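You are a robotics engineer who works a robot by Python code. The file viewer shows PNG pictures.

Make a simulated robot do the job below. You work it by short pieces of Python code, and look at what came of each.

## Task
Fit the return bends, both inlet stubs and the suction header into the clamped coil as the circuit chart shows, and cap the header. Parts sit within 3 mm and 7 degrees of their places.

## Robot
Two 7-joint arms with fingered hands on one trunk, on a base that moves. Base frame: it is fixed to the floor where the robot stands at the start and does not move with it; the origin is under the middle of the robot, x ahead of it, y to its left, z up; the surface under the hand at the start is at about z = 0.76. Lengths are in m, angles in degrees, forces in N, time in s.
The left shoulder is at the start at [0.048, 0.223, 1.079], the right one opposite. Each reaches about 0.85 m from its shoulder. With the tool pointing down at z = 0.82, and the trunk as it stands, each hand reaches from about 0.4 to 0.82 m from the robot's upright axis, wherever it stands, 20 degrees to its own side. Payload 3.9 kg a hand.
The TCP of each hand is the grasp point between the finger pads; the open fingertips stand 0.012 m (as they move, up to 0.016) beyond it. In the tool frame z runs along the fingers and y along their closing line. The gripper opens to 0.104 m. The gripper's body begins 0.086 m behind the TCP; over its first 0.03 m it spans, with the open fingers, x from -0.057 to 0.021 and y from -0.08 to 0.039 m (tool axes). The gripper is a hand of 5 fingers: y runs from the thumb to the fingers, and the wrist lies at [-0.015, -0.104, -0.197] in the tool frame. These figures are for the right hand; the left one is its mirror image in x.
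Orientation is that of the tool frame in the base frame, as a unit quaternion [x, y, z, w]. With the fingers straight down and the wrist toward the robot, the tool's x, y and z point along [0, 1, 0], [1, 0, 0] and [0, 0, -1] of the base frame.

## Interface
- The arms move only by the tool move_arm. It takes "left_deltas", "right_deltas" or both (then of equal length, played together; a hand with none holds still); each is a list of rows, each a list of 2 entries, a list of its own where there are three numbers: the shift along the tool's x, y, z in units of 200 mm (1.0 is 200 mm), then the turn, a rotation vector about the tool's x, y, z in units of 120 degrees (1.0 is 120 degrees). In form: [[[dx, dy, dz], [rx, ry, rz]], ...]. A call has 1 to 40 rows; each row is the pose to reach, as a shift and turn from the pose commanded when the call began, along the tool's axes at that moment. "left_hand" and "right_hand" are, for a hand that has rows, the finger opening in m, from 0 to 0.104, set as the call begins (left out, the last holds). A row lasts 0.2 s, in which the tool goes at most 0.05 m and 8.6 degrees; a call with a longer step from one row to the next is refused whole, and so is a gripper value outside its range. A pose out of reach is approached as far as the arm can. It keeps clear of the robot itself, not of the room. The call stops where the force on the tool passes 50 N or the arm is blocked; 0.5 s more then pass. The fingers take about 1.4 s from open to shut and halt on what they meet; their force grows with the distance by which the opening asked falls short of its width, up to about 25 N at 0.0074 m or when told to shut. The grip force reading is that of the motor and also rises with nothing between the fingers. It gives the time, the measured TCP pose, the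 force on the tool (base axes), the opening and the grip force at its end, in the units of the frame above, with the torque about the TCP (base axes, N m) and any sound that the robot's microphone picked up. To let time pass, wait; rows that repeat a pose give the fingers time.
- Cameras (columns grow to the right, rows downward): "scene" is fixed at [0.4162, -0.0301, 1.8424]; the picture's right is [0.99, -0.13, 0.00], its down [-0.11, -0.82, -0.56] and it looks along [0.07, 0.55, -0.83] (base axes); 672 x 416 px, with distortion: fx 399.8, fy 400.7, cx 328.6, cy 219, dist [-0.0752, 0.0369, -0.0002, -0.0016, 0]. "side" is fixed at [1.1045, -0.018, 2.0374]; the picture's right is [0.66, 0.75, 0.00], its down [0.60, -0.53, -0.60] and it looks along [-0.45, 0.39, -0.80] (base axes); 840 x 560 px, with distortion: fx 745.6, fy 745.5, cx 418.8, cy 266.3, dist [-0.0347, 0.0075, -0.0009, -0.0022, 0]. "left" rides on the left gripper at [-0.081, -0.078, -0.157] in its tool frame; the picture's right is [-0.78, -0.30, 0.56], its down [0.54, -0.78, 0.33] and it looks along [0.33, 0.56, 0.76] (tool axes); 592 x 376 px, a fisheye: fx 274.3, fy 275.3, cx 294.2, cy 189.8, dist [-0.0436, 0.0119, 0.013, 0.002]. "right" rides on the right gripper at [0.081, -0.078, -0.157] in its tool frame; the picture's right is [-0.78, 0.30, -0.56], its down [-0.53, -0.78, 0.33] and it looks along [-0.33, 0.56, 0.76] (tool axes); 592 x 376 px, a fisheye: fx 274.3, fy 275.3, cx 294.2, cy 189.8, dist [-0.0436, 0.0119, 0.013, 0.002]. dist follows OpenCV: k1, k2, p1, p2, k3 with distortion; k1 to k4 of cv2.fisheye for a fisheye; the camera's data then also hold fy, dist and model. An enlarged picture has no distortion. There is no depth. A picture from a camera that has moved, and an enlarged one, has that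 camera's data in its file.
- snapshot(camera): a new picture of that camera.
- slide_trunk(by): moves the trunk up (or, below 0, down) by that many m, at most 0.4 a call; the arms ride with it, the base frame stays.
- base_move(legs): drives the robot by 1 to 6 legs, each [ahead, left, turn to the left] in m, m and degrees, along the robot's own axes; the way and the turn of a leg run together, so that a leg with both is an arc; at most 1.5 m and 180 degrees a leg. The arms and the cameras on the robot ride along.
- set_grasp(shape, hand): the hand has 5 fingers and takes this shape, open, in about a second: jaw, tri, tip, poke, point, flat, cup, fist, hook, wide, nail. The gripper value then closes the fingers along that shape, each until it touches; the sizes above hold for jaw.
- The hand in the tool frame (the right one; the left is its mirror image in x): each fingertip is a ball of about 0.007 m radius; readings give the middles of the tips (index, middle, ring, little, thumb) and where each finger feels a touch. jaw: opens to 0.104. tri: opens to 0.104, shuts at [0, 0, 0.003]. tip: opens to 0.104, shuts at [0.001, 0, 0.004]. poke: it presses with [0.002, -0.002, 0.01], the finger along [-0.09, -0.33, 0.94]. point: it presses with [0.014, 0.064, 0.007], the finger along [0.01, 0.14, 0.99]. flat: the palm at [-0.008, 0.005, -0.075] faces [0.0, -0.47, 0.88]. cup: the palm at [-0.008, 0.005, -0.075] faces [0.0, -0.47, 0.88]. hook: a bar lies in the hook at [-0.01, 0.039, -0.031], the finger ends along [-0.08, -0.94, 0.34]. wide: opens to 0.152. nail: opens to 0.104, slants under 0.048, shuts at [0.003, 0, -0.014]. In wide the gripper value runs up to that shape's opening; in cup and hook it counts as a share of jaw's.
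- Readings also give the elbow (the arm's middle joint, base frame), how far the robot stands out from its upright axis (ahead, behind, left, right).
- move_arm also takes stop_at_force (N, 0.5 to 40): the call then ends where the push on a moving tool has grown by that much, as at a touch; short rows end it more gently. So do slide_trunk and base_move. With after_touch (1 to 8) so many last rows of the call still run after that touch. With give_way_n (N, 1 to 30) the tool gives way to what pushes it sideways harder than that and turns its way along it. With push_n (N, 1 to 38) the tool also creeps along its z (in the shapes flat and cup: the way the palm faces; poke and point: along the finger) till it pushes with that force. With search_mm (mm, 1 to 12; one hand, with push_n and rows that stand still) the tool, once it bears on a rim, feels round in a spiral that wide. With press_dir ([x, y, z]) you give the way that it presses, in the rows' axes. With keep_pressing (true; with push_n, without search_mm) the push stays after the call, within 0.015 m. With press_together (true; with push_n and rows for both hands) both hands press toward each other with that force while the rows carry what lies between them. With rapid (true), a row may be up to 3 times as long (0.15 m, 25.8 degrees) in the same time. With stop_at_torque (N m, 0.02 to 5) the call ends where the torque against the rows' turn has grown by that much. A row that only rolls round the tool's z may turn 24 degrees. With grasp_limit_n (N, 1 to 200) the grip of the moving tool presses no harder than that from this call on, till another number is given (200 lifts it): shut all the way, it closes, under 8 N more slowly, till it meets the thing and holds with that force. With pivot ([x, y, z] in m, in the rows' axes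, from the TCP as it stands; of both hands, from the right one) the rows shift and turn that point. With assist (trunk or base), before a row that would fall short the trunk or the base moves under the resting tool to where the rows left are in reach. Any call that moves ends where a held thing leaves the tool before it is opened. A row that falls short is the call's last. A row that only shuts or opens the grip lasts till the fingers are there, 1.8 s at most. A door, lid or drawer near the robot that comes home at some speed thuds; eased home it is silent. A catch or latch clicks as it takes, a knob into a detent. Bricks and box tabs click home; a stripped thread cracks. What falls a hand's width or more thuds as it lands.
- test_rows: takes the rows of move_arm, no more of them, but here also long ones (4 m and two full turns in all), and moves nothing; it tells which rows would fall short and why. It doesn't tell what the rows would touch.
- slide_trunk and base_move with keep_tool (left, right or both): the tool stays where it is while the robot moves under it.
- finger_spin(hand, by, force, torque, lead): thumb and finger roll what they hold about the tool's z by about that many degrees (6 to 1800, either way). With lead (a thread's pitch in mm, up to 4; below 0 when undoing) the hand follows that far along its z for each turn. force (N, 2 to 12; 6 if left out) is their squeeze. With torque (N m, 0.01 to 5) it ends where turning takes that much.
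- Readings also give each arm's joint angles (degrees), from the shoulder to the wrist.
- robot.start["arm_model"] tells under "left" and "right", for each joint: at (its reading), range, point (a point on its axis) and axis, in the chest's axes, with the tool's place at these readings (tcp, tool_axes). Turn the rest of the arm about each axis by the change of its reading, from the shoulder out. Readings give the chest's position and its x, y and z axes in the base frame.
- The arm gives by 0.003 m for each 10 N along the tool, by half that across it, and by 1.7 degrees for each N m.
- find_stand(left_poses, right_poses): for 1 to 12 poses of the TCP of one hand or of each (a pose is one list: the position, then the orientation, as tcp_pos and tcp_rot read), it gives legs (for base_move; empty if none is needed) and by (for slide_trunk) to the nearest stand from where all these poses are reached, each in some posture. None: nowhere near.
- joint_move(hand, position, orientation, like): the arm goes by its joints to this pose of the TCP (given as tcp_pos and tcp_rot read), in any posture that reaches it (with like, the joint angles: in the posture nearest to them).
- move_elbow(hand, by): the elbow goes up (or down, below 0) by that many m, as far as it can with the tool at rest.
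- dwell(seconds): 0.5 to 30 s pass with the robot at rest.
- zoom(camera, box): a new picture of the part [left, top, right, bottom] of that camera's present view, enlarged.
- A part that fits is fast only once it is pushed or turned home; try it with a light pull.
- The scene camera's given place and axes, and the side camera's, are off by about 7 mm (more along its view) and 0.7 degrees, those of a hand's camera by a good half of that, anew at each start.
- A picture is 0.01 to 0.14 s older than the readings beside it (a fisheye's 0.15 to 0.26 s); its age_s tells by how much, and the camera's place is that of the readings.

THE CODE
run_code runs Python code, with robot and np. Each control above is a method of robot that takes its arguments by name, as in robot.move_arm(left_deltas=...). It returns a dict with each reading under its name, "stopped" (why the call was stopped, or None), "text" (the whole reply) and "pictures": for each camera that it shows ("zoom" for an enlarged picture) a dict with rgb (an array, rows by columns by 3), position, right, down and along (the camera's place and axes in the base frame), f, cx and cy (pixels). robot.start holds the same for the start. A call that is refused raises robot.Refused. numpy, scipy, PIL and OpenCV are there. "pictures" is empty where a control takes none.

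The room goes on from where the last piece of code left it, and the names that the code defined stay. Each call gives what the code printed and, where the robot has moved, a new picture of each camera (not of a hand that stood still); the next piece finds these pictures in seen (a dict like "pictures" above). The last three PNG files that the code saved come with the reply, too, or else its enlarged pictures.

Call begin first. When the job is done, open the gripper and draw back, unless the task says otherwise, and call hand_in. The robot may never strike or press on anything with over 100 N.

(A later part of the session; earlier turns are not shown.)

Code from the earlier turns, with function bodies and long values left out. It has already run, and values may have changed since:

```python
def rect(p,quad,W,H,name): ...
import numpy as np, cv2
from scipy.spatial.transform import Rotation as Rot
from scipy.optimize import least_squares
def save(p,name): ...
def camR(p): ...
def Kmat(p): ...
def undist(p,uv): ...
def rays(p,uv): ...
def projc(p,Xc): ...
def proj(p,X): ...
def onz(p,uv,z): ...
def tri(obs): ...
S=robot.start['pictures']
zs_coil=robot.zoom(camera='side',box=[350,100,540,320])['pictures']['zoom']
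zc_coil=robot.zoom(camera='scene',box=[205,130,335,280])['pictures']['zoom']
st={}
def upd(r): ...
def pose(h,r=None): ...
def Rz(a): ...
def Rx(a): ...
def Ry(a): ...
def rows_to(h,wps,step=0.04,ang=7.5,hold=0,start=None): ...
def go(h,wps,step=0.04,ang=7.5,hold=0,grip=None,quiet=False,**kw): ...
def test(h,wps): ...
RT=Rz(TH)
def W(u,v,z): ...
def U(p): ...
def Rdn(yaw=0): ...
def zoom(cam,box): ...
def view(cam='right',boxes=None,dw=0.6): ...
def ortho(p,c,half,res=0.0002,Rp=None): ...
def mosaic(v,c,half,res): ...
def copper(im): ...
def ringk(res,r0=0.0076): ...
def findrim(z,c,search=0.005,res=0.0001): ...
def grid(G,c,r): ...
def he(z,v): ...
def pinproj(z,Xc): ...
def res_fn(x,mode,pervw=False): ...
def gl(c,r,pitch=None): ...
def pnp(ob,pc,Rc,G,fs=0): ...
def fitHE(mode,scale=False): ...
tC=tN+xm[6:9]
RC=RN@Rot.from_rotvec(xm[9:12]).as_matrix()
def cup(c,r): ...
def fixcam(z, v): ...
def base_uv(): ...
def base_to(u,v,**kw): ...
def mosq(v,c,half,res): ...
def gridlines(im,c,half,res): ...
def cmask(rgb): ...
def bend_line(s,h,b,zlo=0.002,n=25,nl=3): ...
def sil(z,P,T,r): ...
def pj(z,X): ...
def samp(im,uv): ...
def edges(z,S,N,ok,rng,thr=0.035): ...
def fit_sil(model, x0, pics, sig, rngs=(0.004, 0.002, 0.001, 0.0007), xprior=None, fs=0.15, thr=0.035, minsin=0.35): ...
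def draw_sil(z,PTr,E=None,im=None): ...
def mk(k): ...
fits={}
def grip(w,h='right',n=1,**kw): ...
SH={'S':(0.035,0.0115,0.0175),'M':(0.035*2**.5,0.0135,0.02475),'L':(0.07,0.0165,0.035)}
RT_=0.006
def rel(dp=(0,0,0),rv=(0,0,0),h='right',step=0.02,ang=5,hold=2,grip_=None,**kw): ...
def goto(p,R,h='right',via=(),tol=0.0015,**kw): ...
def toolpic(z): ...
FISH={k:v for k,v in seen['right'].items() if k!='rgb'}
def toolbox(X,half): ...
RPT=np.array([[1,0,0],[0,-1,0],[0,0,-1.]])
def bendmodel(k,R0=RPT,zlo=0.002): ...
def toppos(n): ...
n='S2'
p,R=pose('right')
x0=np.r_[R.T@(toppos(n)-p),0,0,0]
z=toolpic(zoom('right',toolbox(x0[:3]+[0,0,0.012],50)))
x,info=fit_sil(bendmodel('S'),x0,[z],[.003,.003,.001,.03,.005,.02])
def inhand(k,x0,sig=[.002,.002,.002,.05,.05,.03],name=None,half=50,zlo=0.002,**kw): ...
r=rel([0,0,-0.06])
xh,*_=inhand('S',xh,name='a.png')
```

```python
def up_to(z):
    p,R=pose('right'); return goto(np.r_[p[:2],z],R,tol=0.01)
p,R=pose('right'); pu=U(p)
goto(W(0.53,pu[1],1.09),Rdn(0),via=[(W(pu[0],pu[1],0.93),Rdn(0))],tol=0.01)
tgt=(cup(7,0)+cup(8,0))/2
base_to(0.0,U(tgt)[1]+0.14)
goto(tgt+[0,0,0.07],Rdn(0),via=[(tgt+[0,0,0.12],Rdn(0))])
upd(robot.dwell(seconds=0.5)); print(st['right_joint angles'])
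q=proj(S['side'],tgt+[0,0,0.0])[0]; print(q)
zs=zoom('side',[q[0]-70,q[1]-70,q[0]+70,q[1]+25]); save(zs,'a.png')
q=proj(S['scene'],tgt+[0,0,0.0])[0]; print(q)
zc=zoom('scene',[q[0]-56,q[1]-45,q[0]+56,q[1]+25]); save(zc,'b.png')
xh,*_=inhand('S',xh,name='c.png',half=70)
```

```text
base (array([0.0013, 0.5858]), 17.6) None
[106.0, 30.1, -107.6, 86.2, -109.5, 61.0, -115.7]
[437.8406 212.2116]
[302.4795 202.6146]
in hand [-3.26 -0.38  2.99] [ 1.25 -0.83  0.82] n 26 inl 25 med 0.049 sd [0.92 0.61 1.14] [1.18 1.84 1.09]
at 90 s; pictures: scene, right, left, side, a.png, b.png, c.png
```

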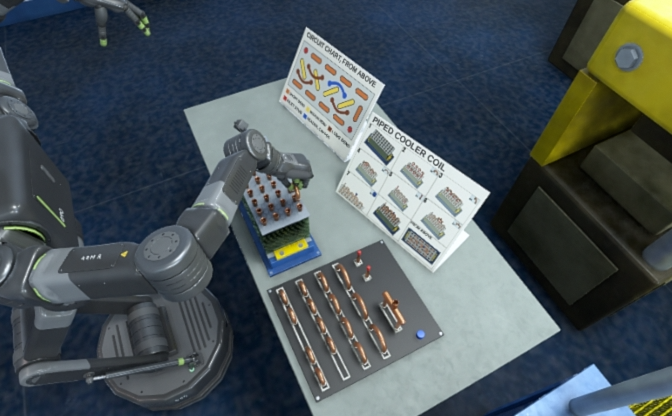

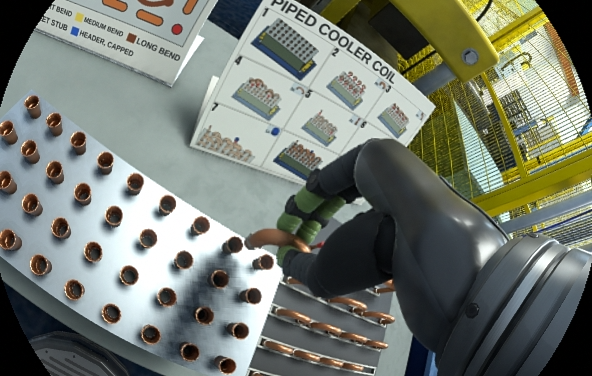

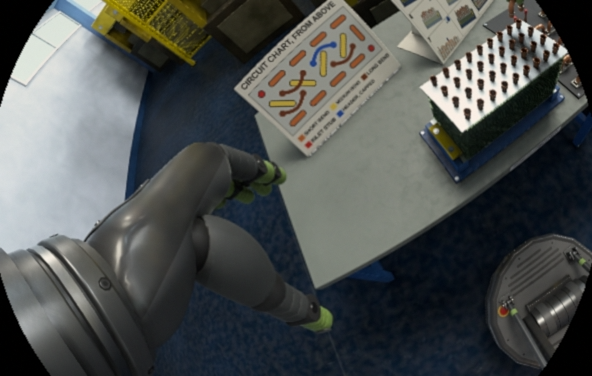

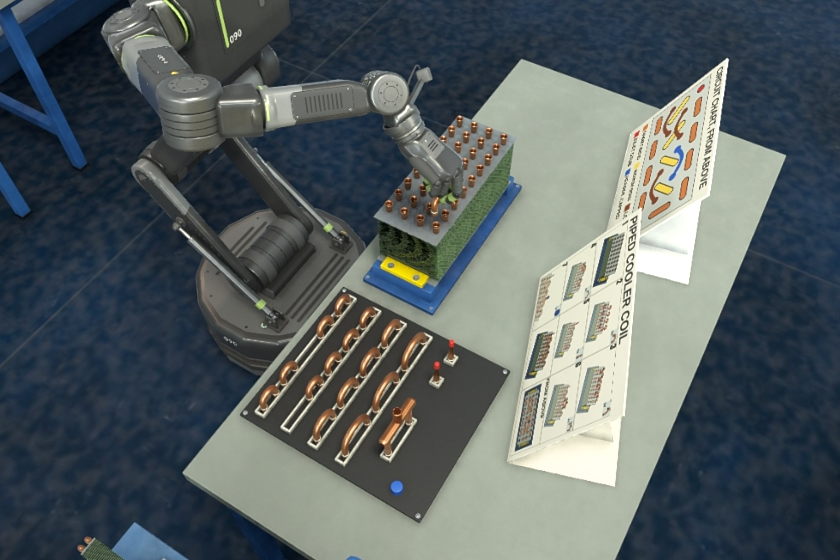

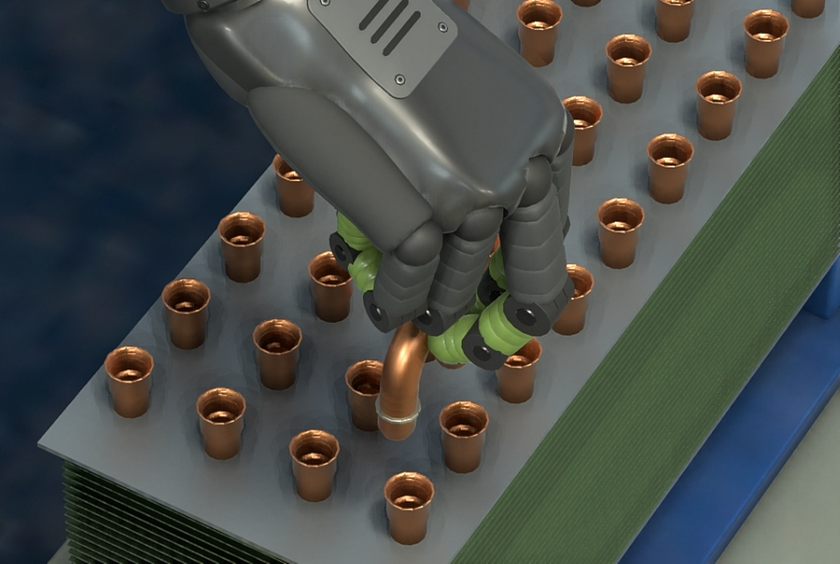

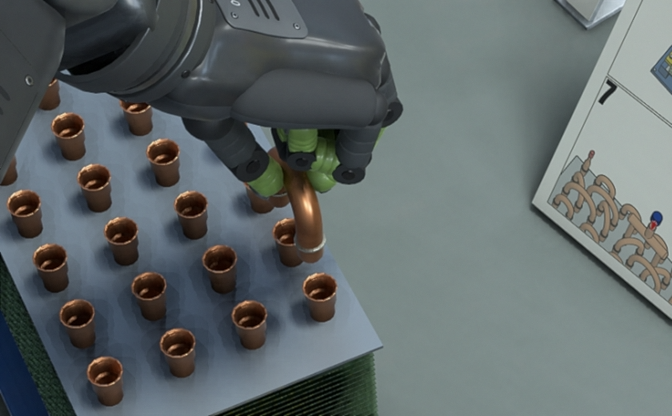

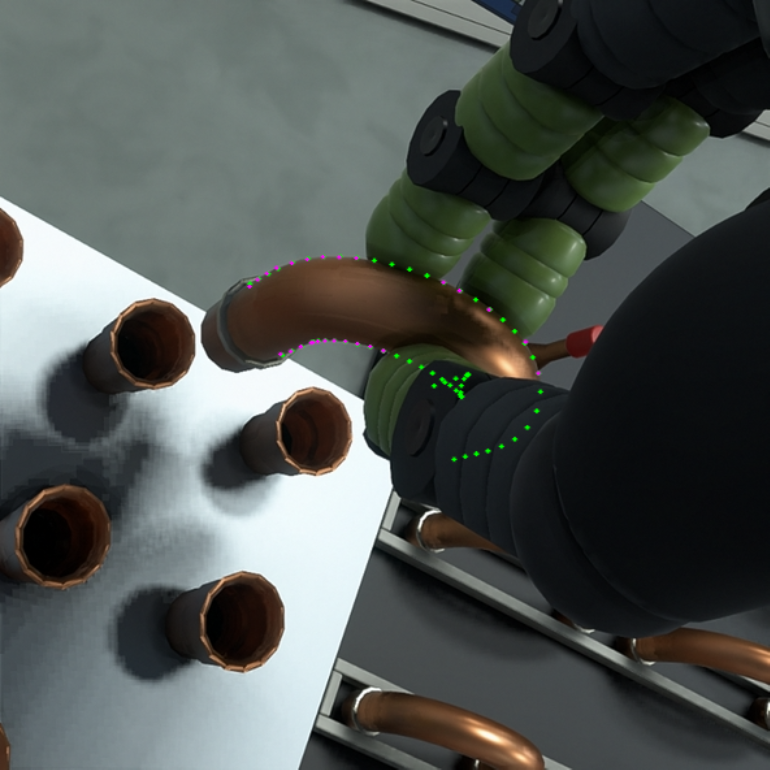

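```python
def setpose(z,p,R):
    q={k:v for k,v in z.items() if k not in('_R','_k')}; q['position']=np.array(p); q['right'],q['down'],q['along']=np.array(R).T.copy(); return q
def cupobs(zs,search,cups=None,smin=0.8,cov=0.85,res=0.0001):
    ob=[]
    for z in zs:
        for c,r_ in (cups or [(c,r) for c in range(9) for r in range(4)]):
            o=findrim(z,cup(c,r_),search,res)
            if o is not None and o[1]>smin and o[2]>cov: ob.append((z,c,r_,o[0],o[1],o[3]))
    return ob
def pnp2(ob,pc,Rc,sp,sr,pc0=None,Rc0=None):
    pc0=pc if pc0 is None else pc0; Rc0=Rc if Rc0 is None else Rc0
    X=np.array([cup(o[1],o[2]) for o in ob]); n=np.array([[(o[3][0]-o[0]['cx'])/o[0]['f'],(o[3][1]-o[0]['cy'])/o[0]['f']] for o in ob])
    def f(x,raw=False):
        R=Rc0@Rot.from_rotvec(x[3:]).as_matrix(); Xc=(X-pc0-x[:3])@R
        e=((Xc[:,:2]/Xc[:,2:]-n)*Xc[:,2:]*1000).ravel()
        if raw: return e.reshape(-1,2)
        e=np.sign(e)*np.sqrt(0.04*np.log1p((e/0.2)**2))
        return np.r_[e/0.1,x[:3]/sp,x[3:]/np.radians(sr)]
    def f0(x): return np.r_[f(x,True).ravel()/1.0,x[:3]/sp,x[3:]/np.radians(sr)]
    s=least_squares(f0,np.r_[pc-pc0,Rot.from_matrix(Rc0.T@Rc).as_rotvec()],x_scale=0.001,loss='soft_l1')
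    s=least_squares(f,s.x,x_scale=0.001)
    return pc0+s.x[:3],Rc0@Rot.from_rotvec(s.x[3:]).as_matrix(),f(s.x,True)
FIX={}
man={'side':[(zs,8,0,(409,487)),(zs,8,3,(129,361)),(zs,2,0,(765,23)),(zs_coil,0,3,(457,48)),(zs_coil,0,0,(570,94))],
     'scene':[(zc,8,0,(319,288)),(zc,8,3,(104,370)),(zc_coil,0,3,(226,56)),(zc_coil,0,0,(317,26))]}
for cam,zz in(('side',[zs,zs_coil]),('scene',[zc,zc_coil])):
    p0_,R0_=S[cam]['position'],camR(S[cam])
    p1,R1,e=pnp2([(a,c,r_,np.array(uv,float)) for a,c,r_,uv in man[cam]],p0_,R0_,0.01,0.7)
    print(cam,p1-p0_,np.round(e,1).tolist())
    ob=cupobs([setpose(z,p1,R1) for z in zz],0.003,smin=0.3)
    p1,R1,e=pnp2(ob,p1,R1,0.01,0.7,p0_,R0_)
    print(len(ob),p1-p0_,np.degrees(Rot.from_matrix(R0_.T@R1).as_rotvec()),np.median(np.abs(e),0))
    FIX[cam]=(p1,R1)
ims=[]
for cam,z in(('side',zs),('scene',zc)):
    q=setpose(z,*FIX[cam]); im=q['rgb'].copy(); a=np.linspace(0,2*np.pi,16,endpoint=False)
    for c in range(9):
        for r_ in range(4):
            for p in pj(q,cup(c,r_)+0.0076*np.c_[np.cos(a),np.sin(a),0*a]): cv2.circle(im,(int(p[0]*8),int(p[1]*8)),8,(0,255,0),-1,cv2.LINE_AA,3)
    save(im,cam+'.png')
```

```text
side [-0.      0.0013 -0.0053] [[-0.1, 0.1], [0.1, -0.1], [-16.1, 21.2], [-0.1, 0.0], [0.1, -0.9]]
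50 [-0.0053  0.005  -0.0035] [ 0.3708 -0.2184 -0.0204] [0.0607 0.0906]
scene [-0.0021 -0.0017  0.0055] [[0.1, -0.1], [-0.1, 0.2], [0.2, -0.1], [-0.1, 0.1]]
39 [0.0053 0.0031 0.0111] [-0.7453  0.5426  0.4522] [0.0985 0.1151]
at 90 s; pictures: side.png, scene.png
```

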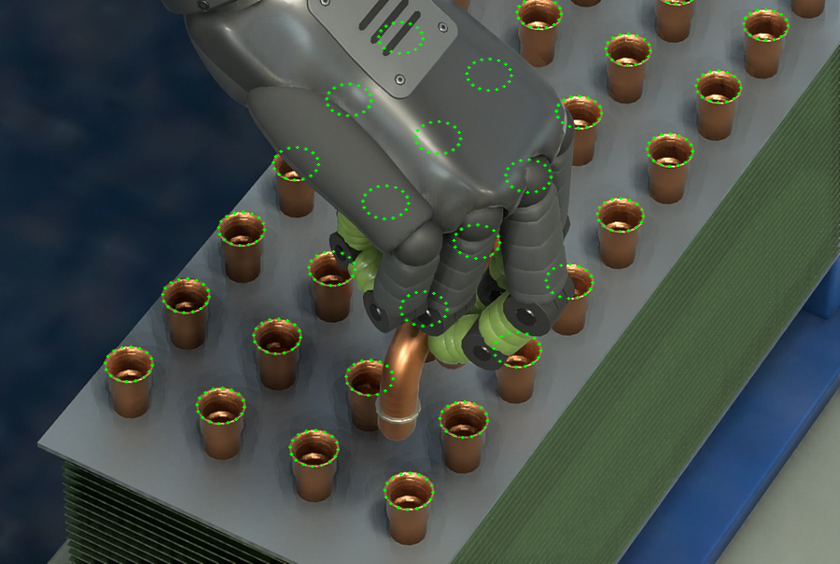

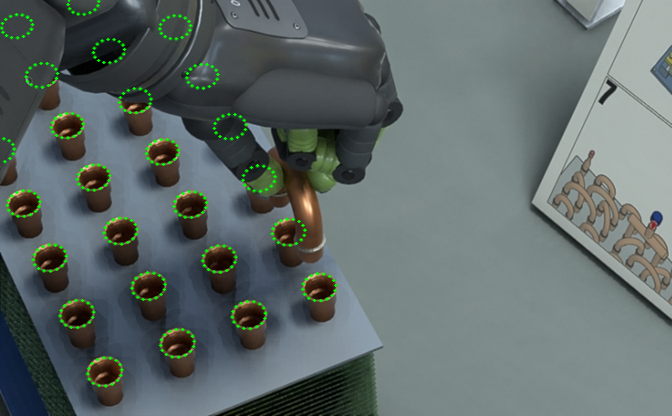

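```python
lib4=r'''
def circ_sil(z,C,A,r,n=9,span=70):
    # lower end of a leg seen from above: the half of the end circle that faces the camera
    d=z['position']-C; d/=np.linalg.norm(d); e=d-A*(d@A); e/=np.linalg.norm(e); t=np.cross(A,e)
    a=np.radians(np.linspace(-span,span,n)); Rr=np.cos(a)[:,None]*e+np.sin(a)[:,None]*t
    Tn=-np.sin(a)[:,None]*e+np.cos(a)[:,None]*t
    N=np.cross(Tn,d); N/=np.linalg.norm(N,axis=1,keepdims=True); N*=np.sign((N*Rr).sum(1,keepdims=True))
    return C+r*Rr,N,np.ones(n)
def fit2(model,x0,pics,sig,rngs=(0.003,0.0015,0.0008),xprior=None,fs=0.15,thr=0.035,minsin=0.3,extra=None):
    x=np.array(x0,float); xp=np.array(x0 if xprior is None else xprior,float); sig=np.array(sig,float)
    for rng in rngs:
        E=[]
        for z in pics:
            S,N,sn=model(x,z); e=edges(z,S,N,sn>minsin,rng,thr)
            E.append((np.array([a[0] for a in e],int),np.array([a[1] for a in e]).reshape(-1,2),np.array([a[2] for a in e]).reshape(-1,2),np.array([a[3] for a in e])))
        def f(y,raw=False):
            xx=xp+y*sig; out=[]
            for z,(I,uv,n2,sc) in zip(pics,E):
                if len(I)==0: out.append(np.zeros(0)); continue
                S,N,_=model(xx,z); out.append(((pj(z,S[I])-uv)*n2).sum(1)/sc*1000)
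            if raw: return out
            out=np.concatenate(out)
            c=max(fs,rng*200); out=np.sign(out)*np.sqrt(c*c*np.log1p((out/c)**2))
            return np.r_[out/0.25,y,extra(xx) if extra else []]
        s=least_squares(f,(x-xp)/sig); x=xp+s.x*sig
    ee=f(s.x,True); e=np.concatenate(ee); cov=np.linalg.inv(s.jac.T@s.jac)
    return x,dict(n=[len(a) for a in ee],med=float(np.median(np.abs(e))) if len(e) else 9,inl=[int((np.abs(a)<0.3).sum()) for a in ee],sd=np.sqrt(np.diag(cov))*sig,E=E,cov=cov*np.outer(sig,sig))
def draw2(z,SN,E=None,size=None,ctr=None,half=None):
    im=z['rgb'].copy(); S=SN[0][SN[2]>0.3]; off=np.zeros(2); k=1.0
    if ctr is not None:
        c=pj(z,ctr)[0]; hp=half*z['f']/np.linalg.norm(ctr-z['position']); k=size/(2*hp); off=c-hp
        im=cv2.warpAffine(im,np.array([[k,0,-k*off[0]],[0,k,-k*off[1]]]),(size,size),flags=cv2.INTER_CUBIC)
    for p in (pj(z,S)-off)*k:
        if np.abs(p).max()<5000: cv2.circle(im,(int(p[0]*8),int(p[1]*8)),9,(0,255,0),-1,cv2.LINE_AA,3)
    if E is not None:
        for p in (E[1]-off)*k: cv2.circle(im,(int(p[0]*8),int(p[1]*8)),7,(255,0,255),-1,cv2.LINE_AA,3)
    return im
def cat(L): return tuple(np.concatenate([a[i] for a in L]) for i in range(3))
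'''
open('lib4.py','w').write(lib4); exec(lib4)
def bend_sil(k,p,R,z,zt,rt,sh=None):
    s,h,b=sh or SH[k]
    P,T=bend_line(s,h,b,zlo=0.003,n=31,nl=5)
    L=[sil(z,p+P@R.T,T@R.T,RT_)]
    for sg in(1,-1): L.append(circ_sil(z,p+R@np.array([sg*s/2,0,zt]),R[:,2],rt))
    return cat(L)
def fixzoom(cam,X):
    q=proj(setpose(S[cam],*FIX[cam]),X)[0]
    w,h=(70,46) if cam=='side' else (56,34)
    return setpose(zoom(cam,[q[0]-w,q[1]-h,q[0]+w,q[1]+h]),*FIX[cam])
def handviews(Xt,half=50,wide=((170,170,330,330),(90,130,250,290)),cups=None,verbose=True):
    p,R=pose('right'); v=dict(p=p,R=R)
    zn=zoom('right',toolbox(Xt,half)); zw=[zoom('right',b) for b in wide]
    zs_=[fixcam(z,v) for z in [zn]+zw]
    pc,Rc=zs_[0]['position'],camR(zs_[0])
    ob=cupobs(zs_,0.003,cups)
    if len(ob)>=2:
        p1,R1,e=pnp2(ob,pc,Rc,0.001,0.15)
    else: p1,R1,e=pc,Rc,np.zeros((1,2))
    Rt=R1@RC.T; pt=p1-Rt@tC
    if verbose: print('pnp n',len(ob),'res',np.round(np.median(np.abs(e)),3),'tcp-reading',np.round(RT.T@(pt-p)*1000,1),np.round(np.degrees(Rot.from_matrix(Rt@R.T).as_rotvec()),2))
    return setpose(zn,p1,R1),pt,Rt
zr,pt,Rt=handviews([0,0,0.022])
top=SH['S'][1]+SH['S'][2]
def part_from_tool(x,k,pt,Rt):
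    R=Rt@Rot.from_rotvec(x[3:6]).as_matrix()@RPT
    return pt+Rt@x[:3]-R[:,2]*(SH[k][1]+SH[k][2]),R
pp,Rp=part_from_tool(xh,'S',pt,Rt)
pics3=[zr,fixzoom('side',pp),fixzoom('scene',pp)]
def m(x,z): return bend_sil('S',*part_from_tool(x,'S',pt,Rt),z,x[6],x[7])
x,info=fit2(m,np.r_[xh,-0.008,0.0055],pics3,[.002,.002,.002,.05,.05,.05,.003,.001])
print(x[:3]*1000,np.degrees(x[3:6]),x[6:]*1000,info['n'],info['inl'],info['med'],info['sd']*1000)
save(np.hstack([draw2(z,m(x,z),E,500,pp+[0,0,0.008],0.035) for z,E in zip(pics3,info['E'])]),'a.png')
```

```text
pnp n 23 res 0.025 tcp-reading [ 1.4 -1.2 -1.2] [ 0.08  0.   -0.05]
[-2.2162 -1.0065  1.6199] [ 2.0478 -0.7113  0.034 ] [-9.5041  5.0166] [43, 34, 42] [39, 29, 28] 0.09607174901759245 [0.1753 0.0844 0.2018 4.1957 6.565  3.1485 0.4839 0.2493]
at 90 s; pictures: a.png
```

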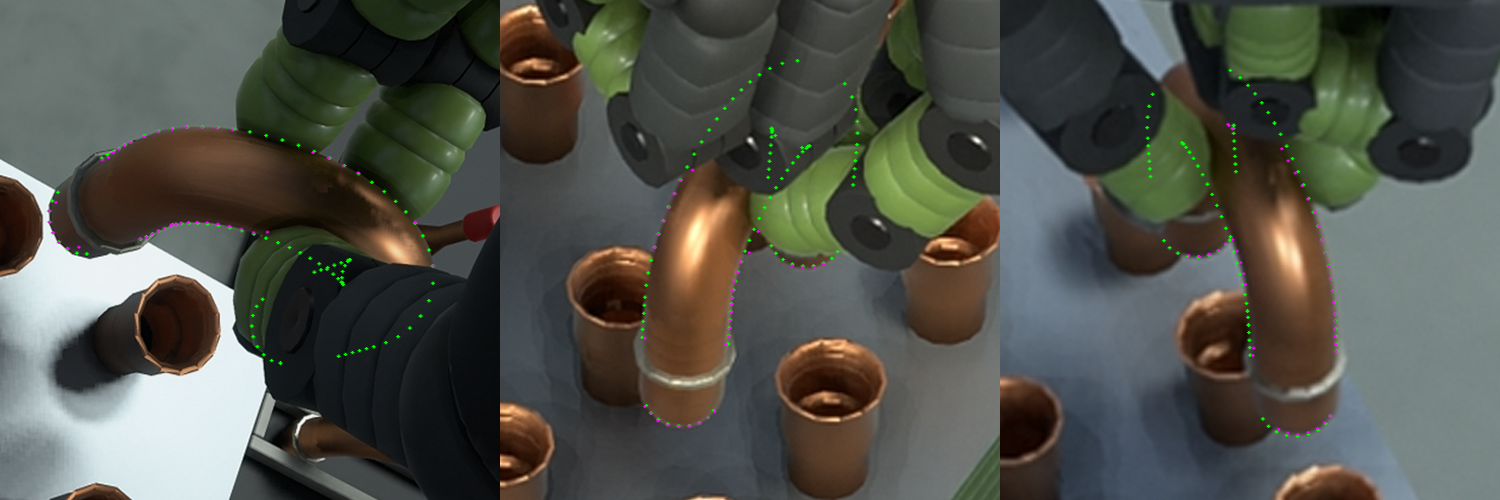

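```python
ZT,RTIP=-0.0095,0.005
def target(a,b,yaw):
    # part frame for legs in cups a,b ; yaw = tool yaw against the table
    pa,pb=cup(*a),cup(*b); ex=(pa-pb)/np.linalg.norm(pa-pb)
    if ex@Rdn(yaw)[:,0]<0: ex=-ex
    assert ex@Rdn(yaw)[:,0]>0.98
    ez=np.array([0,0,1.]); return (pa+pb)/2,np.c_[ex,np.cross(ez,ex),ez]
def measure(k,x0,tg=None,sig=[.0015,.0015,.0015,.04,.04,.03],name='m.png',cams=('side','scene'),rngs=(0.0025,0.0012,0.0007),dw=0.5):
    if dw: upd(robot.dwell(seconds=dw))
    s,h,b=SH[k]
    zr,pt,Rt=handviews(np.array(x0[:3])+[0,0,(h+b+0.01)/2],half={'S':50,'M':55,'L':70}[k])
    pp,Rp=part_from_tool(x0,k,pt,Rt)
    pics=[zr]+[fixzoom(c,pp+[0,0,0.015]) for c in cams]
    def m(x,z): return bend_sil(k,*part_from_tool(x,k,pt,Rt),z,ZT,RTIP)
    x,info=fit2(m,x0,pics,sig,rngs=rngs)
    pp,Rp=part_from_tool(x,k,pt,Rt)
    txt='in tool %s %s n %s inl %s med %.2f'%(np.round(x[:3]*1000,1),np.round(np.degrees(x[3:6]),1),info['n'],info['inl'],info['med'])
    if tg is not None:
        tips=[tg[1].T@(pp+Rp@np.array([sg*s/2,0,ZT])-tg[0])-[sg*s/2,0,0] for sg in(1,-1)]
        txt+=' | tips %s %s rot %s'%(np.round(tips[0]*1000,1),np.round(tips[1]*1000,1),np.round(np.degrees(Rot.from_matrix(tg[1].T@Rp).as_rotvec()),1))
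    print(txt)
    if name: save(np.hstack([draw2(z,m(x,z),E,420,pp+[0,0,(h+b)/3],s/2+0.022) for z,E in zip(pics,info['E'])]),name)
    return dict(x=x,pp=pp,Rp=Rp,pt=pt,Rt=Rt,info=info,pics=pics)
def delta(M,pw,Rw):
    D=Rw@M['Rp'].T; Rn=D@M['Rt']; pn=pw+D@(M['pt']-M['pp'])
    return M['Rt'].T@(pn-M['pt']),np.degrees(Rot.from_matrix(M['Rt'].T@Rn).as_rotvec())
tg=target((7,0),(8,0),0)
M=measure('S',x[:6],tg,dw=0)
dp,rv=delta(M,tg[0]+[0,0,-ZT+0.004],tg[1]); print(dp,rv)
rel(dp,rv,step=0.01)
M=measure('S',M['x'],tg)
```

```text
pnp n 22 res 0.029 tcp-reading [ 1.4 -1.2 -1.2] [ 0.09  0.01 -0.06]
in tool [-2.  -1.1  1.5] [ 1.9 -1.  -0.2] n [43, 34, 42] inl [39, 31, 22] med 0.11 | tips [-2.4  3.7 30.3] [-2.4  3.6 30.7] rot [2.  0.8 0.1]
[0.0017 0.0023 0.0264] [-2.0379  0.7645  0.136 ]
pnp n 17 res 0.033 tcp-reading [ 1.2 -0.2 -0.7] [0.09 0.05 0.11]
in tool [-1.3 -1.2  1.5] [ 2.  -1.   0.1] n [38, 28, 21] inl [32, 27, 15] med 0.10 | tips [1.7 0.3 2. ] [1.7 0.4 2.2] rot [ 0.1  0.3 -0.2]
at 91 s; pictures: scene, right, side, m.png
```

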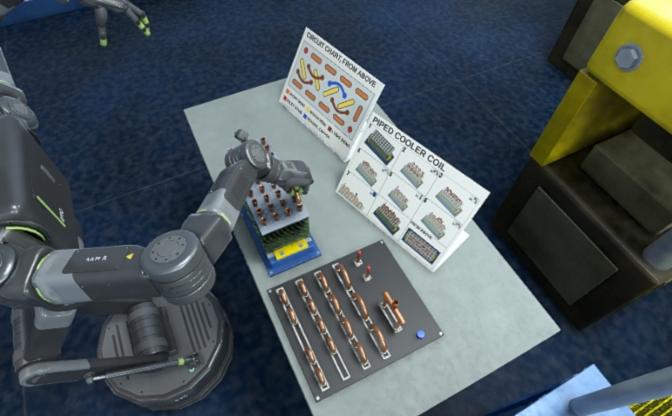

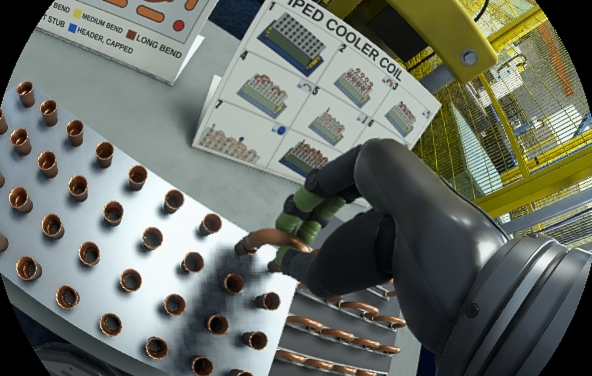

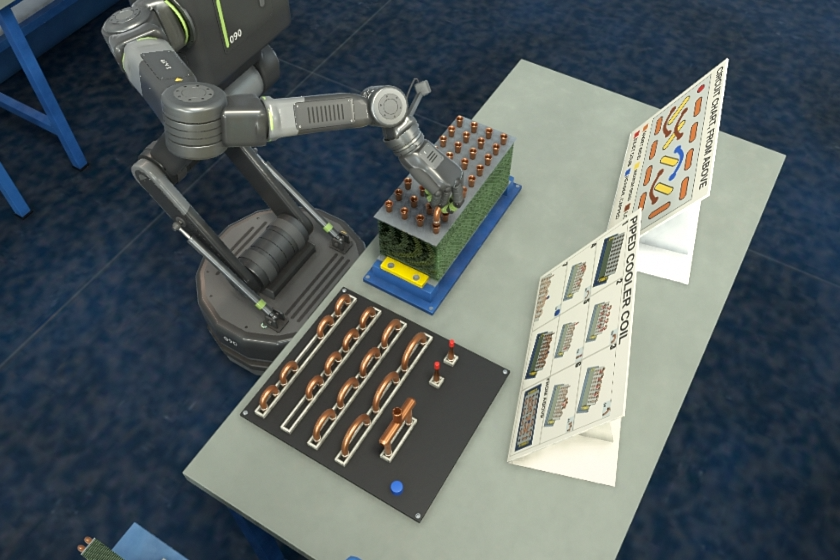

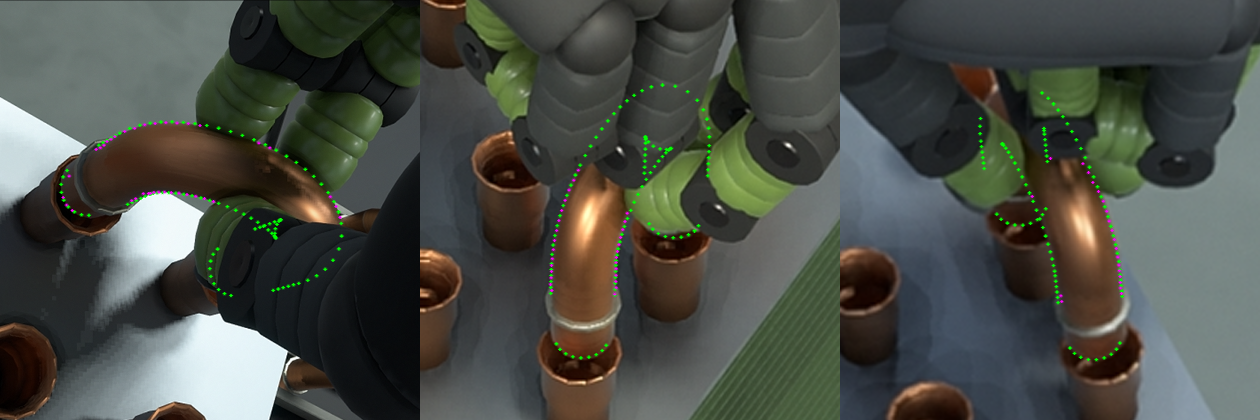

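```python
xfix=np.r_[np.array([-2.0,-1.1,1.5])/1000,np.radians([1.9,-0.9,-0.1])]
TIGHT=[.0003,.0003,.0003,.008,.008,.006]
for i in range(3):
    M=measure('S',xfix,tg,sig=TIGHT,dw=0.5 if i else 0)
    dp,rv=delta(M,tg[0]+[0,0,-ZT+0.002],tg[1]); print(np.round(dp*1000,1),np.round(rv,1))
    if np.hypot(dp[0],dp[1])<0.0005: break
    rel(dp,rv)
p_before=pose('right')[0]
r=rel([0,0,0.013],step=0.002,stop_at_force=6,hold=0); print(r['text'][:100]); upd(robot.dwell(seconds=0.5)); print(st['right_mean force'],RT.T@(pose('right')[0]-p_before))
M=measure('S',xfix,tg,dw=0)
```

```text
pnp n 18 res 0.033 tcp-reading [ 1.2 -0.2 -0.7] [0.11 0.09 0.11]
in tool [-1.5 -1.3  1.5] [ 1.9 -0.5  0. ] n [37, 30, 23] inl [29, 25, 15] med 0.12 | tips [1.8 0.3 2.1] [1.8 0.4 2. ] rot [ 0.  -0.2 -0. ]
[-1.7  0.3  0. ] [-0.  -0.2 -0.1]
pnp n 17 res 0.026 tcp-reading [ 0.9 -0.3 -0. ] [0.14 0.1  0.09]
in tool [-1.6 -1.3  1.6] [ 1.9 -0.6  0.1] n [37, 30, 22] inl [29, 26, 15] med 0.11 | tips [ 0.2 -0.3  2.1] [ 0.2 -0.2  2. ] rot [-0.  -0.1 -0.2]
[-0.1 -0.2  0.1] [ 0.  -0.1 -0.2]
time_s: 94.2
left_tcp_pos: [0.0186, 1.0444, 1.231]
left_tcp_rot: [0.589, 0.808, -0.002, 0.001]
left_
[0.74, 0.96, 2.77] [-0.0003 -0.0015 -0.0115]
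pnp n 17 res 0.04 tcp-reading [ 0.5  0.8 -0.3] [0.1  0.03 0.02]
in tool [-1.4 -1.4  1.4] [-0.  -2.4  0.5] n [40, 28, 31] inl [33, 25, 14] med 0.12 | tips [ -1.1  -1.  -10. ] [-1.1 -0.6 -9.1] rot [-2.   1.5 -0.5]
at 95 s; pictures: scene, right, side, m.png
```

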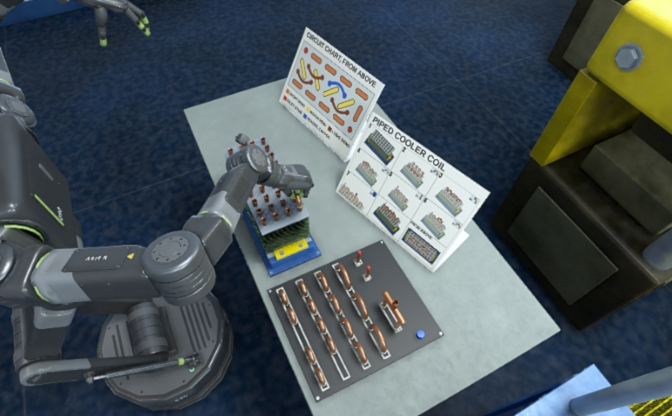

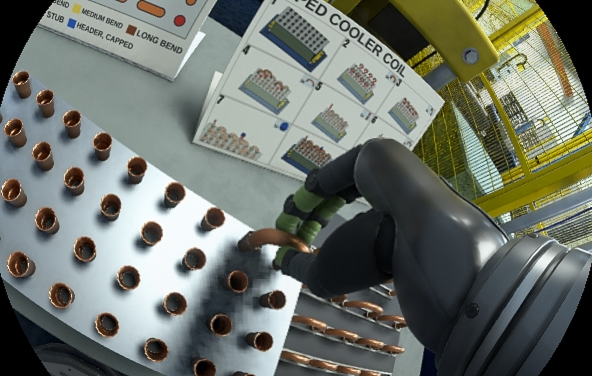

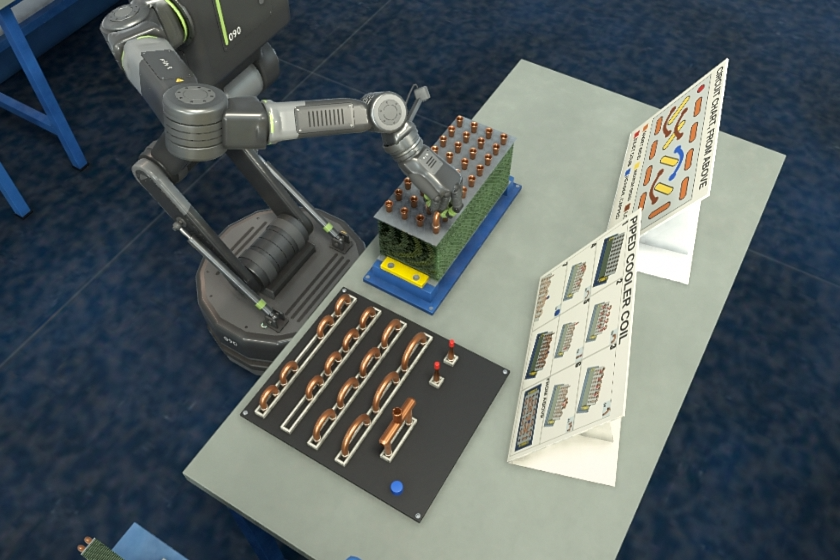

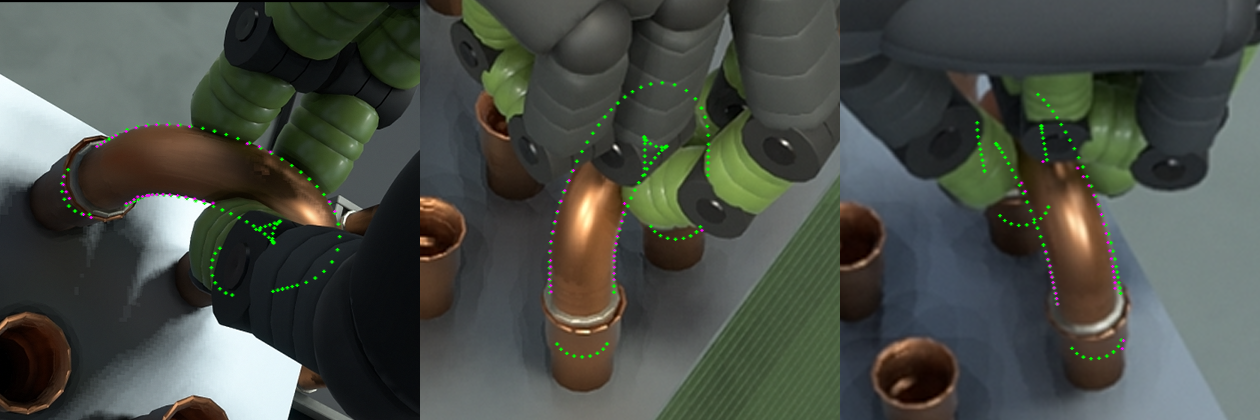

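```python
def bend_sil(k,p,R,z,zt,rt,sh=None,tips=True):
    s,h,b=sh or SH[k]
    P,T=bend_line(s,h,b,zlo=0.003,n=31,nl=5)
    L=[sil(z,p+P@R.T,T@R.T,RT_)]
    for sg in(1,-1):
        C=p+R@np.array([sg*s/2,0,zt]); a=circ_sil(z,C,R[:,2],rt)
        L.append(a if TIPS else (a[0],a[1],a[2]*0))
    return cat(L)
TIPS=False
M=measure('S',xfix,tg,dw=0)
def push(n,rows=8,**kw):
    p0=pose('right')[0]
    r=upd(robot.move_arm(right_deltas=[[[0,0,0],[0,0,0]]]*rows,push_n=n,**kw))
    extra=[l for l in r['text'].split('\n') if not l.startswith(('left_','right_','trunk','robot x','stands','chest','time'))]
    print('push',n,'moved',np.round(RT.T@(pose('right')[0]-p0)*1000,1),'F',r['right_force'],r.get('right_mean force'),'w',r['right_gripper_width'],r['stopped'],extra)
    return r
r=push(12)
M=measure('S',M['x'],tg); print(st['right_mean force'])
```

```text
pnp n 17 res 0.042 tcp-reading [ 0.5  0.8 -0.3] [0.09 0.02 0.01]
in tool [-1.7 -1.5  1.4] [-0.  -1.1  0.5] n [35, 28, 28] inl [32, 26, 15] med 0.08 | tips [-0.6 -0.9 -9.6] [-0.6 -0.6 -9.5] rot [-2.1  0.2 -0.5]
push 12 moved [ 0.7  1.7 -1.9] F [0.1, -0.1, 10.1] [0.44, -0.24, 9.25] w 0.0091 None ["right joints allow a turn about the tool's z of: [100.0, -30.0]"]
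pnp n 16 res 0.03 tcp-reading [ 0.8 -0.7 -0.4] [0.14 0.01 0.09]
in tool [-1.7 -2.  -0.8] [ 2.  -1.1  0.2] n [30, 26, 27] inl [25, 23, 17] med 0.13 | tips [-0.3 -0.2 -9.6] [-0.3 -0.1 -9.5] rot [-0.6  0.1 -0.3]
[0.63, 0.32, 10.6]
at 97 s; pictures: scene, side, m.png
```

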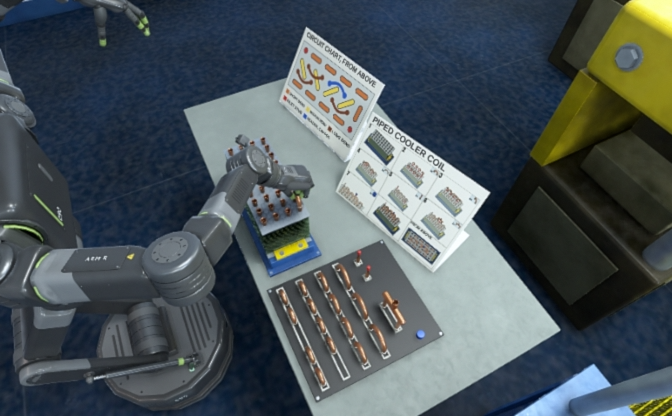

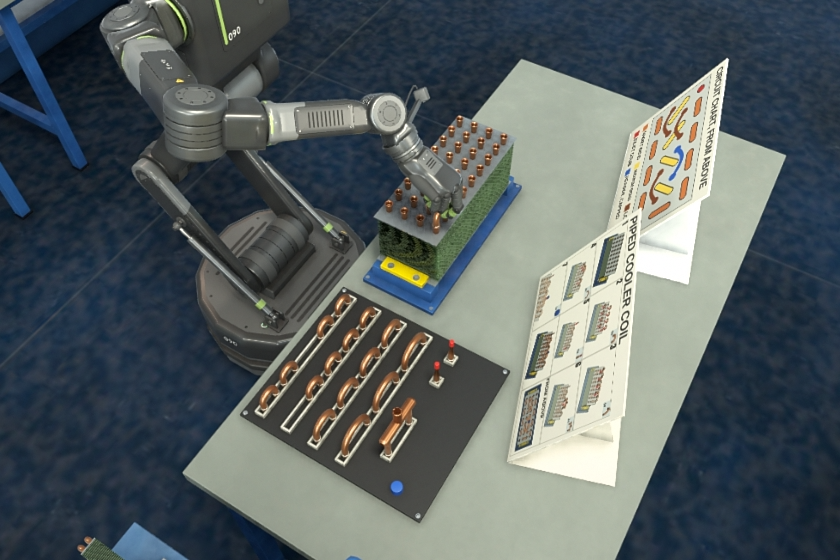

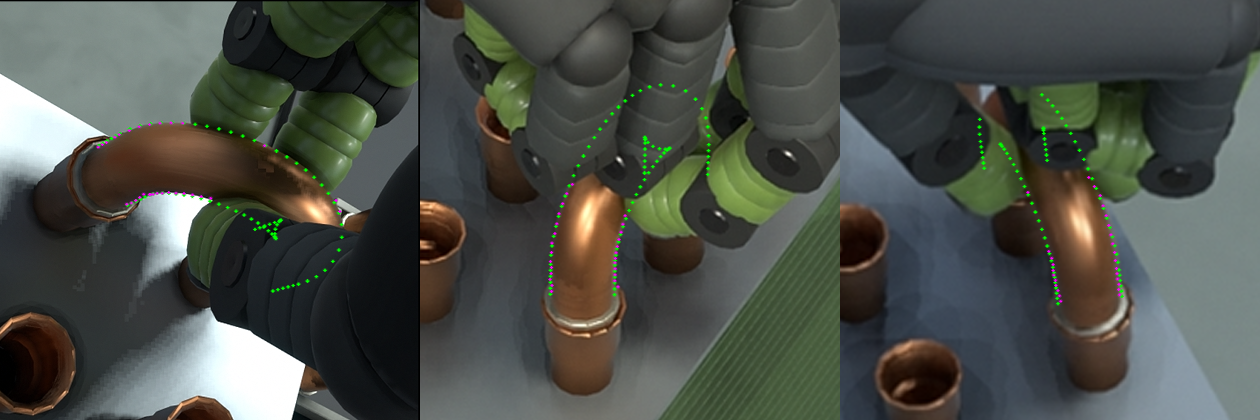

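```python
for i in range(5):
    rel([0,0,-0.0015],hold=2); upd(robot.dwell(seconds=0.5)); print(U(pose('right')[0]),st['right_mean force'])
    if st['right_mean force'][2]<-2.5: break
M=measure('S',M['x'],tg,dw=0)
```

```text
[0.6028 0.4582 0.9911] [1.48, -1.13, 8.85]
[0.6028 0.458  0.9912] [1.14, 0.7, 7.5]
[0.6029 0.4578 0.9913] [0.62, 1.22, 5.85]
[0.6025 0.4578 0.9914] [1.67, 0.6, 4.73]
[0.6029 0.4572 0.9923] [0.96, 2.61, 2.32]
pnp n 16 res 0.033 tcp-reading [ 0.2  0.3 -1. ] [0.09 0.08 0.01]
in tool [-1.9 -1.5 -0.5] [ 1.7 -0.7  0. ] n [33, 27, 28] inl [29, 26, 21] med 0.13 | tips [-0.2  0.2 -9.2] [-0.2  0.2 -9.2] rot [-0.4 -0.1 -0.1]
at 103 s; pictures: scene, side, m.png
```

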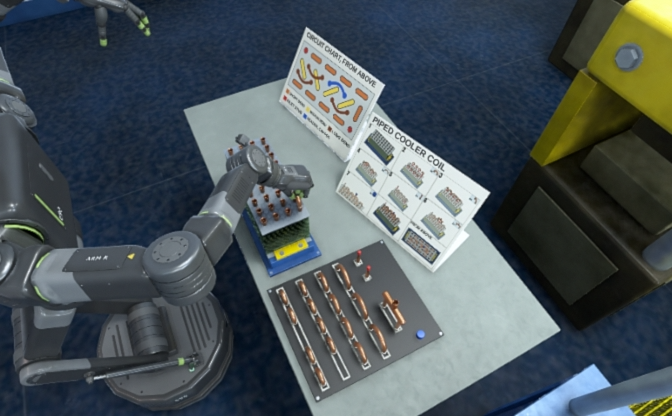

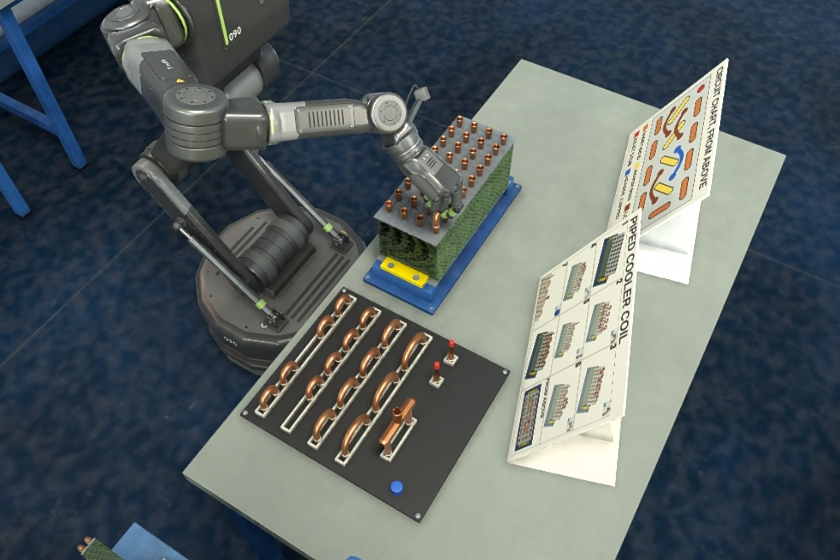

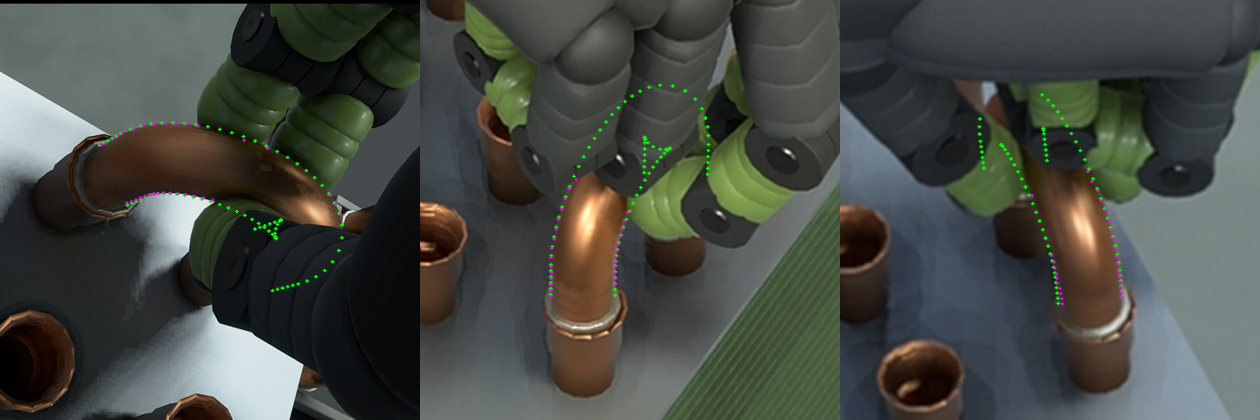

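```python
for i in range(4):
    rel([0,0,-0.0015],hold=2); upd(robot.dwell(seconds=0.5)); print(U(pose('right')[0]),st['right_mean force'])
    if st['right_mean force'][2]<-2.5 or pose('right')[0][2]>0.9945: break
M=measure('S',M['x'],tg,dw=0)
```

```text
[0.6025 0.4569 0.9927] [1.35, 2.52, 0.85]
[0.6021 0.457  0.9931] [1.21, 1.03, -1.1]
[0.6029 0.4584 0.9964] [0.94, 0.82, -0.92]
pnp n 16 res 0.028 tcp-reading [-0.2 -0.9 -1.1] [-0.04  0.06 -0.04]
in tool [-1.4 -1.4  0.1] [ 1.7 -1.4 -0.2] n [34, 29, 26] inl [27, 26, 15] med 0.11 | tips [-0.1  0.5 -5.9] [-0.1  0.4 -5.5] rot [-0.5  0.6  0.1]
at 107 s; pictures: scene, right, side, m.png
```

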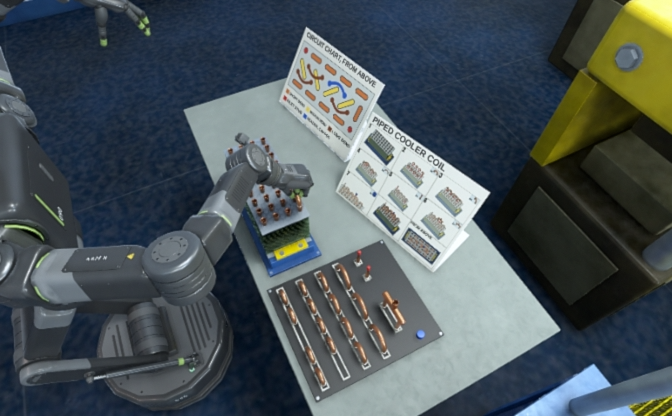

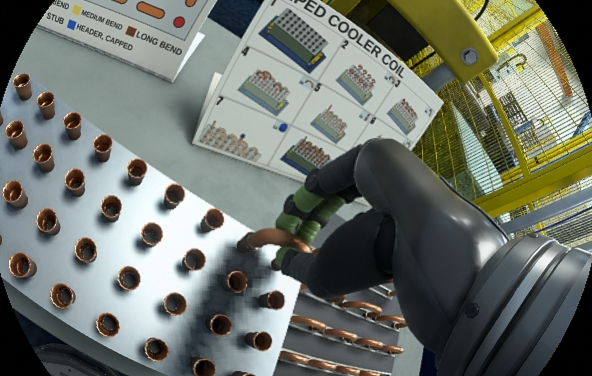

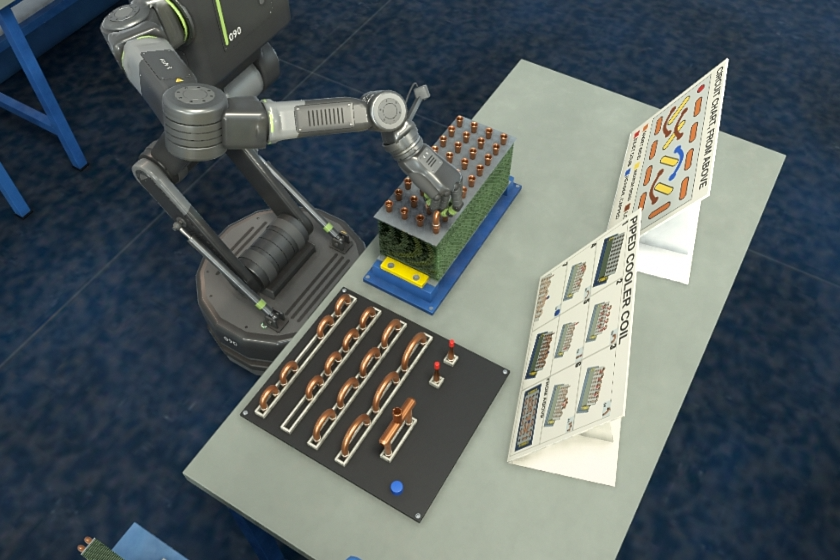

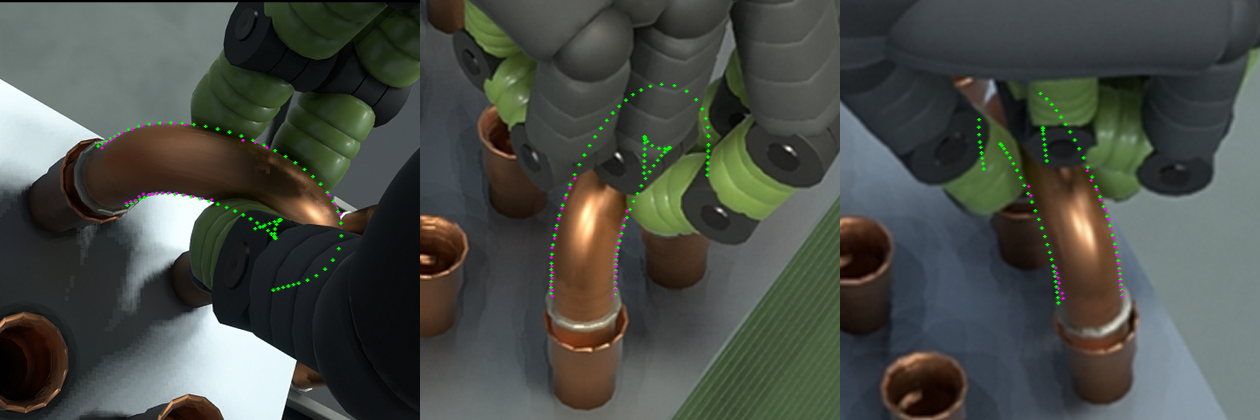

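```python
r=rel([0,0,0.010],step=0.002,stop_at_force=4,hold=0); upd(robot.dwell(seconds=0.5)); print(U(pose('right')[0]),st['right_mean force'])
r=grip(0.026); print(r['right_force'],r['right_gripper_width'])
rel([0,0,-0.025])
upd(robot.dwell(seconds=0.5))
def seated(k,tg,name='m.png',cams=('side','scene'),hand=True):
    s,h,b=SH[k]; p,R=pose('right'); pics=[]
    if hand:
        zr,pt,Rt=handviews(R.T@(tg[0]+[0,0,(h+b)/2]-p),half={'S':50,'M':55,'L':70}[k],verbose=False); pics=[zr]
    pics+=[fixzoom(c,tg[0]+[0,0,0.015]) for c in cams]
    def m(x,z):
        P,T=bend_line(s,h,b,zlo=0.004,n=31,nl=5); Rp=tg[1]@Rot.from_rotvec(x[3:6]).as_matrix()
        return sil(z,tg[0]+tg[1]@x[:3]+P@Rp.T,T@Rp.T,RT_)
    x,info=fit2(m,np.zeros(6),pics,[.001,.001,.003,.06,.06,.03],rngs=(0.0025,0.0012,0.0007))
    print('seated: off',np.round(x[:3]*1000,1),'rot',np.round(np.degrees(x[3:]),1),info['n'],info['inl'],round(info['med'],2))
    if name: save(np.hstack([draw2(z,m(x,z),E,420,tg[0]+[0,0,(h+b)/3],s/2+0.022) for z,E in zip(pics,info['E'])]),name)
    return x
xs=seated('S',tg,'a.png')
grip(0.0,grasp_limit_n=25); upd(robot.dwell(seconds=0.5)); print(st['right_fingertips'],st['right_grip_force'])
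p,R=pose('right'); print('crown in tool',R.T@(tg[0]+[0,0,0.029]-p))
```

```text
STOP stopped in row 5 (right hand): the force on the tool changed by as much as was asked; the commanded pose now lies on the row's line, as far along as the tool got
[0.6023 0.4575 0.9919] [0.67, 0.2, 1.72]
[-0.2, -0.7, -0.1] 0.0273
seated: off [-0.4 -0.4 -0.1] rot [-0.7  1.5 -0.4] [51, 41, 46] [49, 36, 35] 0.09
[[0.009, 0.0009, 0.0041], [-0.0094, 0.0006, 0.0028], [-0.0251, -0.007, -0.0607], [-0.0358, -0.0072, -0.0667], [-0.0006, -0.001, 0.0018]] 25.3
crown in tool [-0.0029 -0.0007  0.0252]
at 114 s; pictures: scene, right, side, a.png
```

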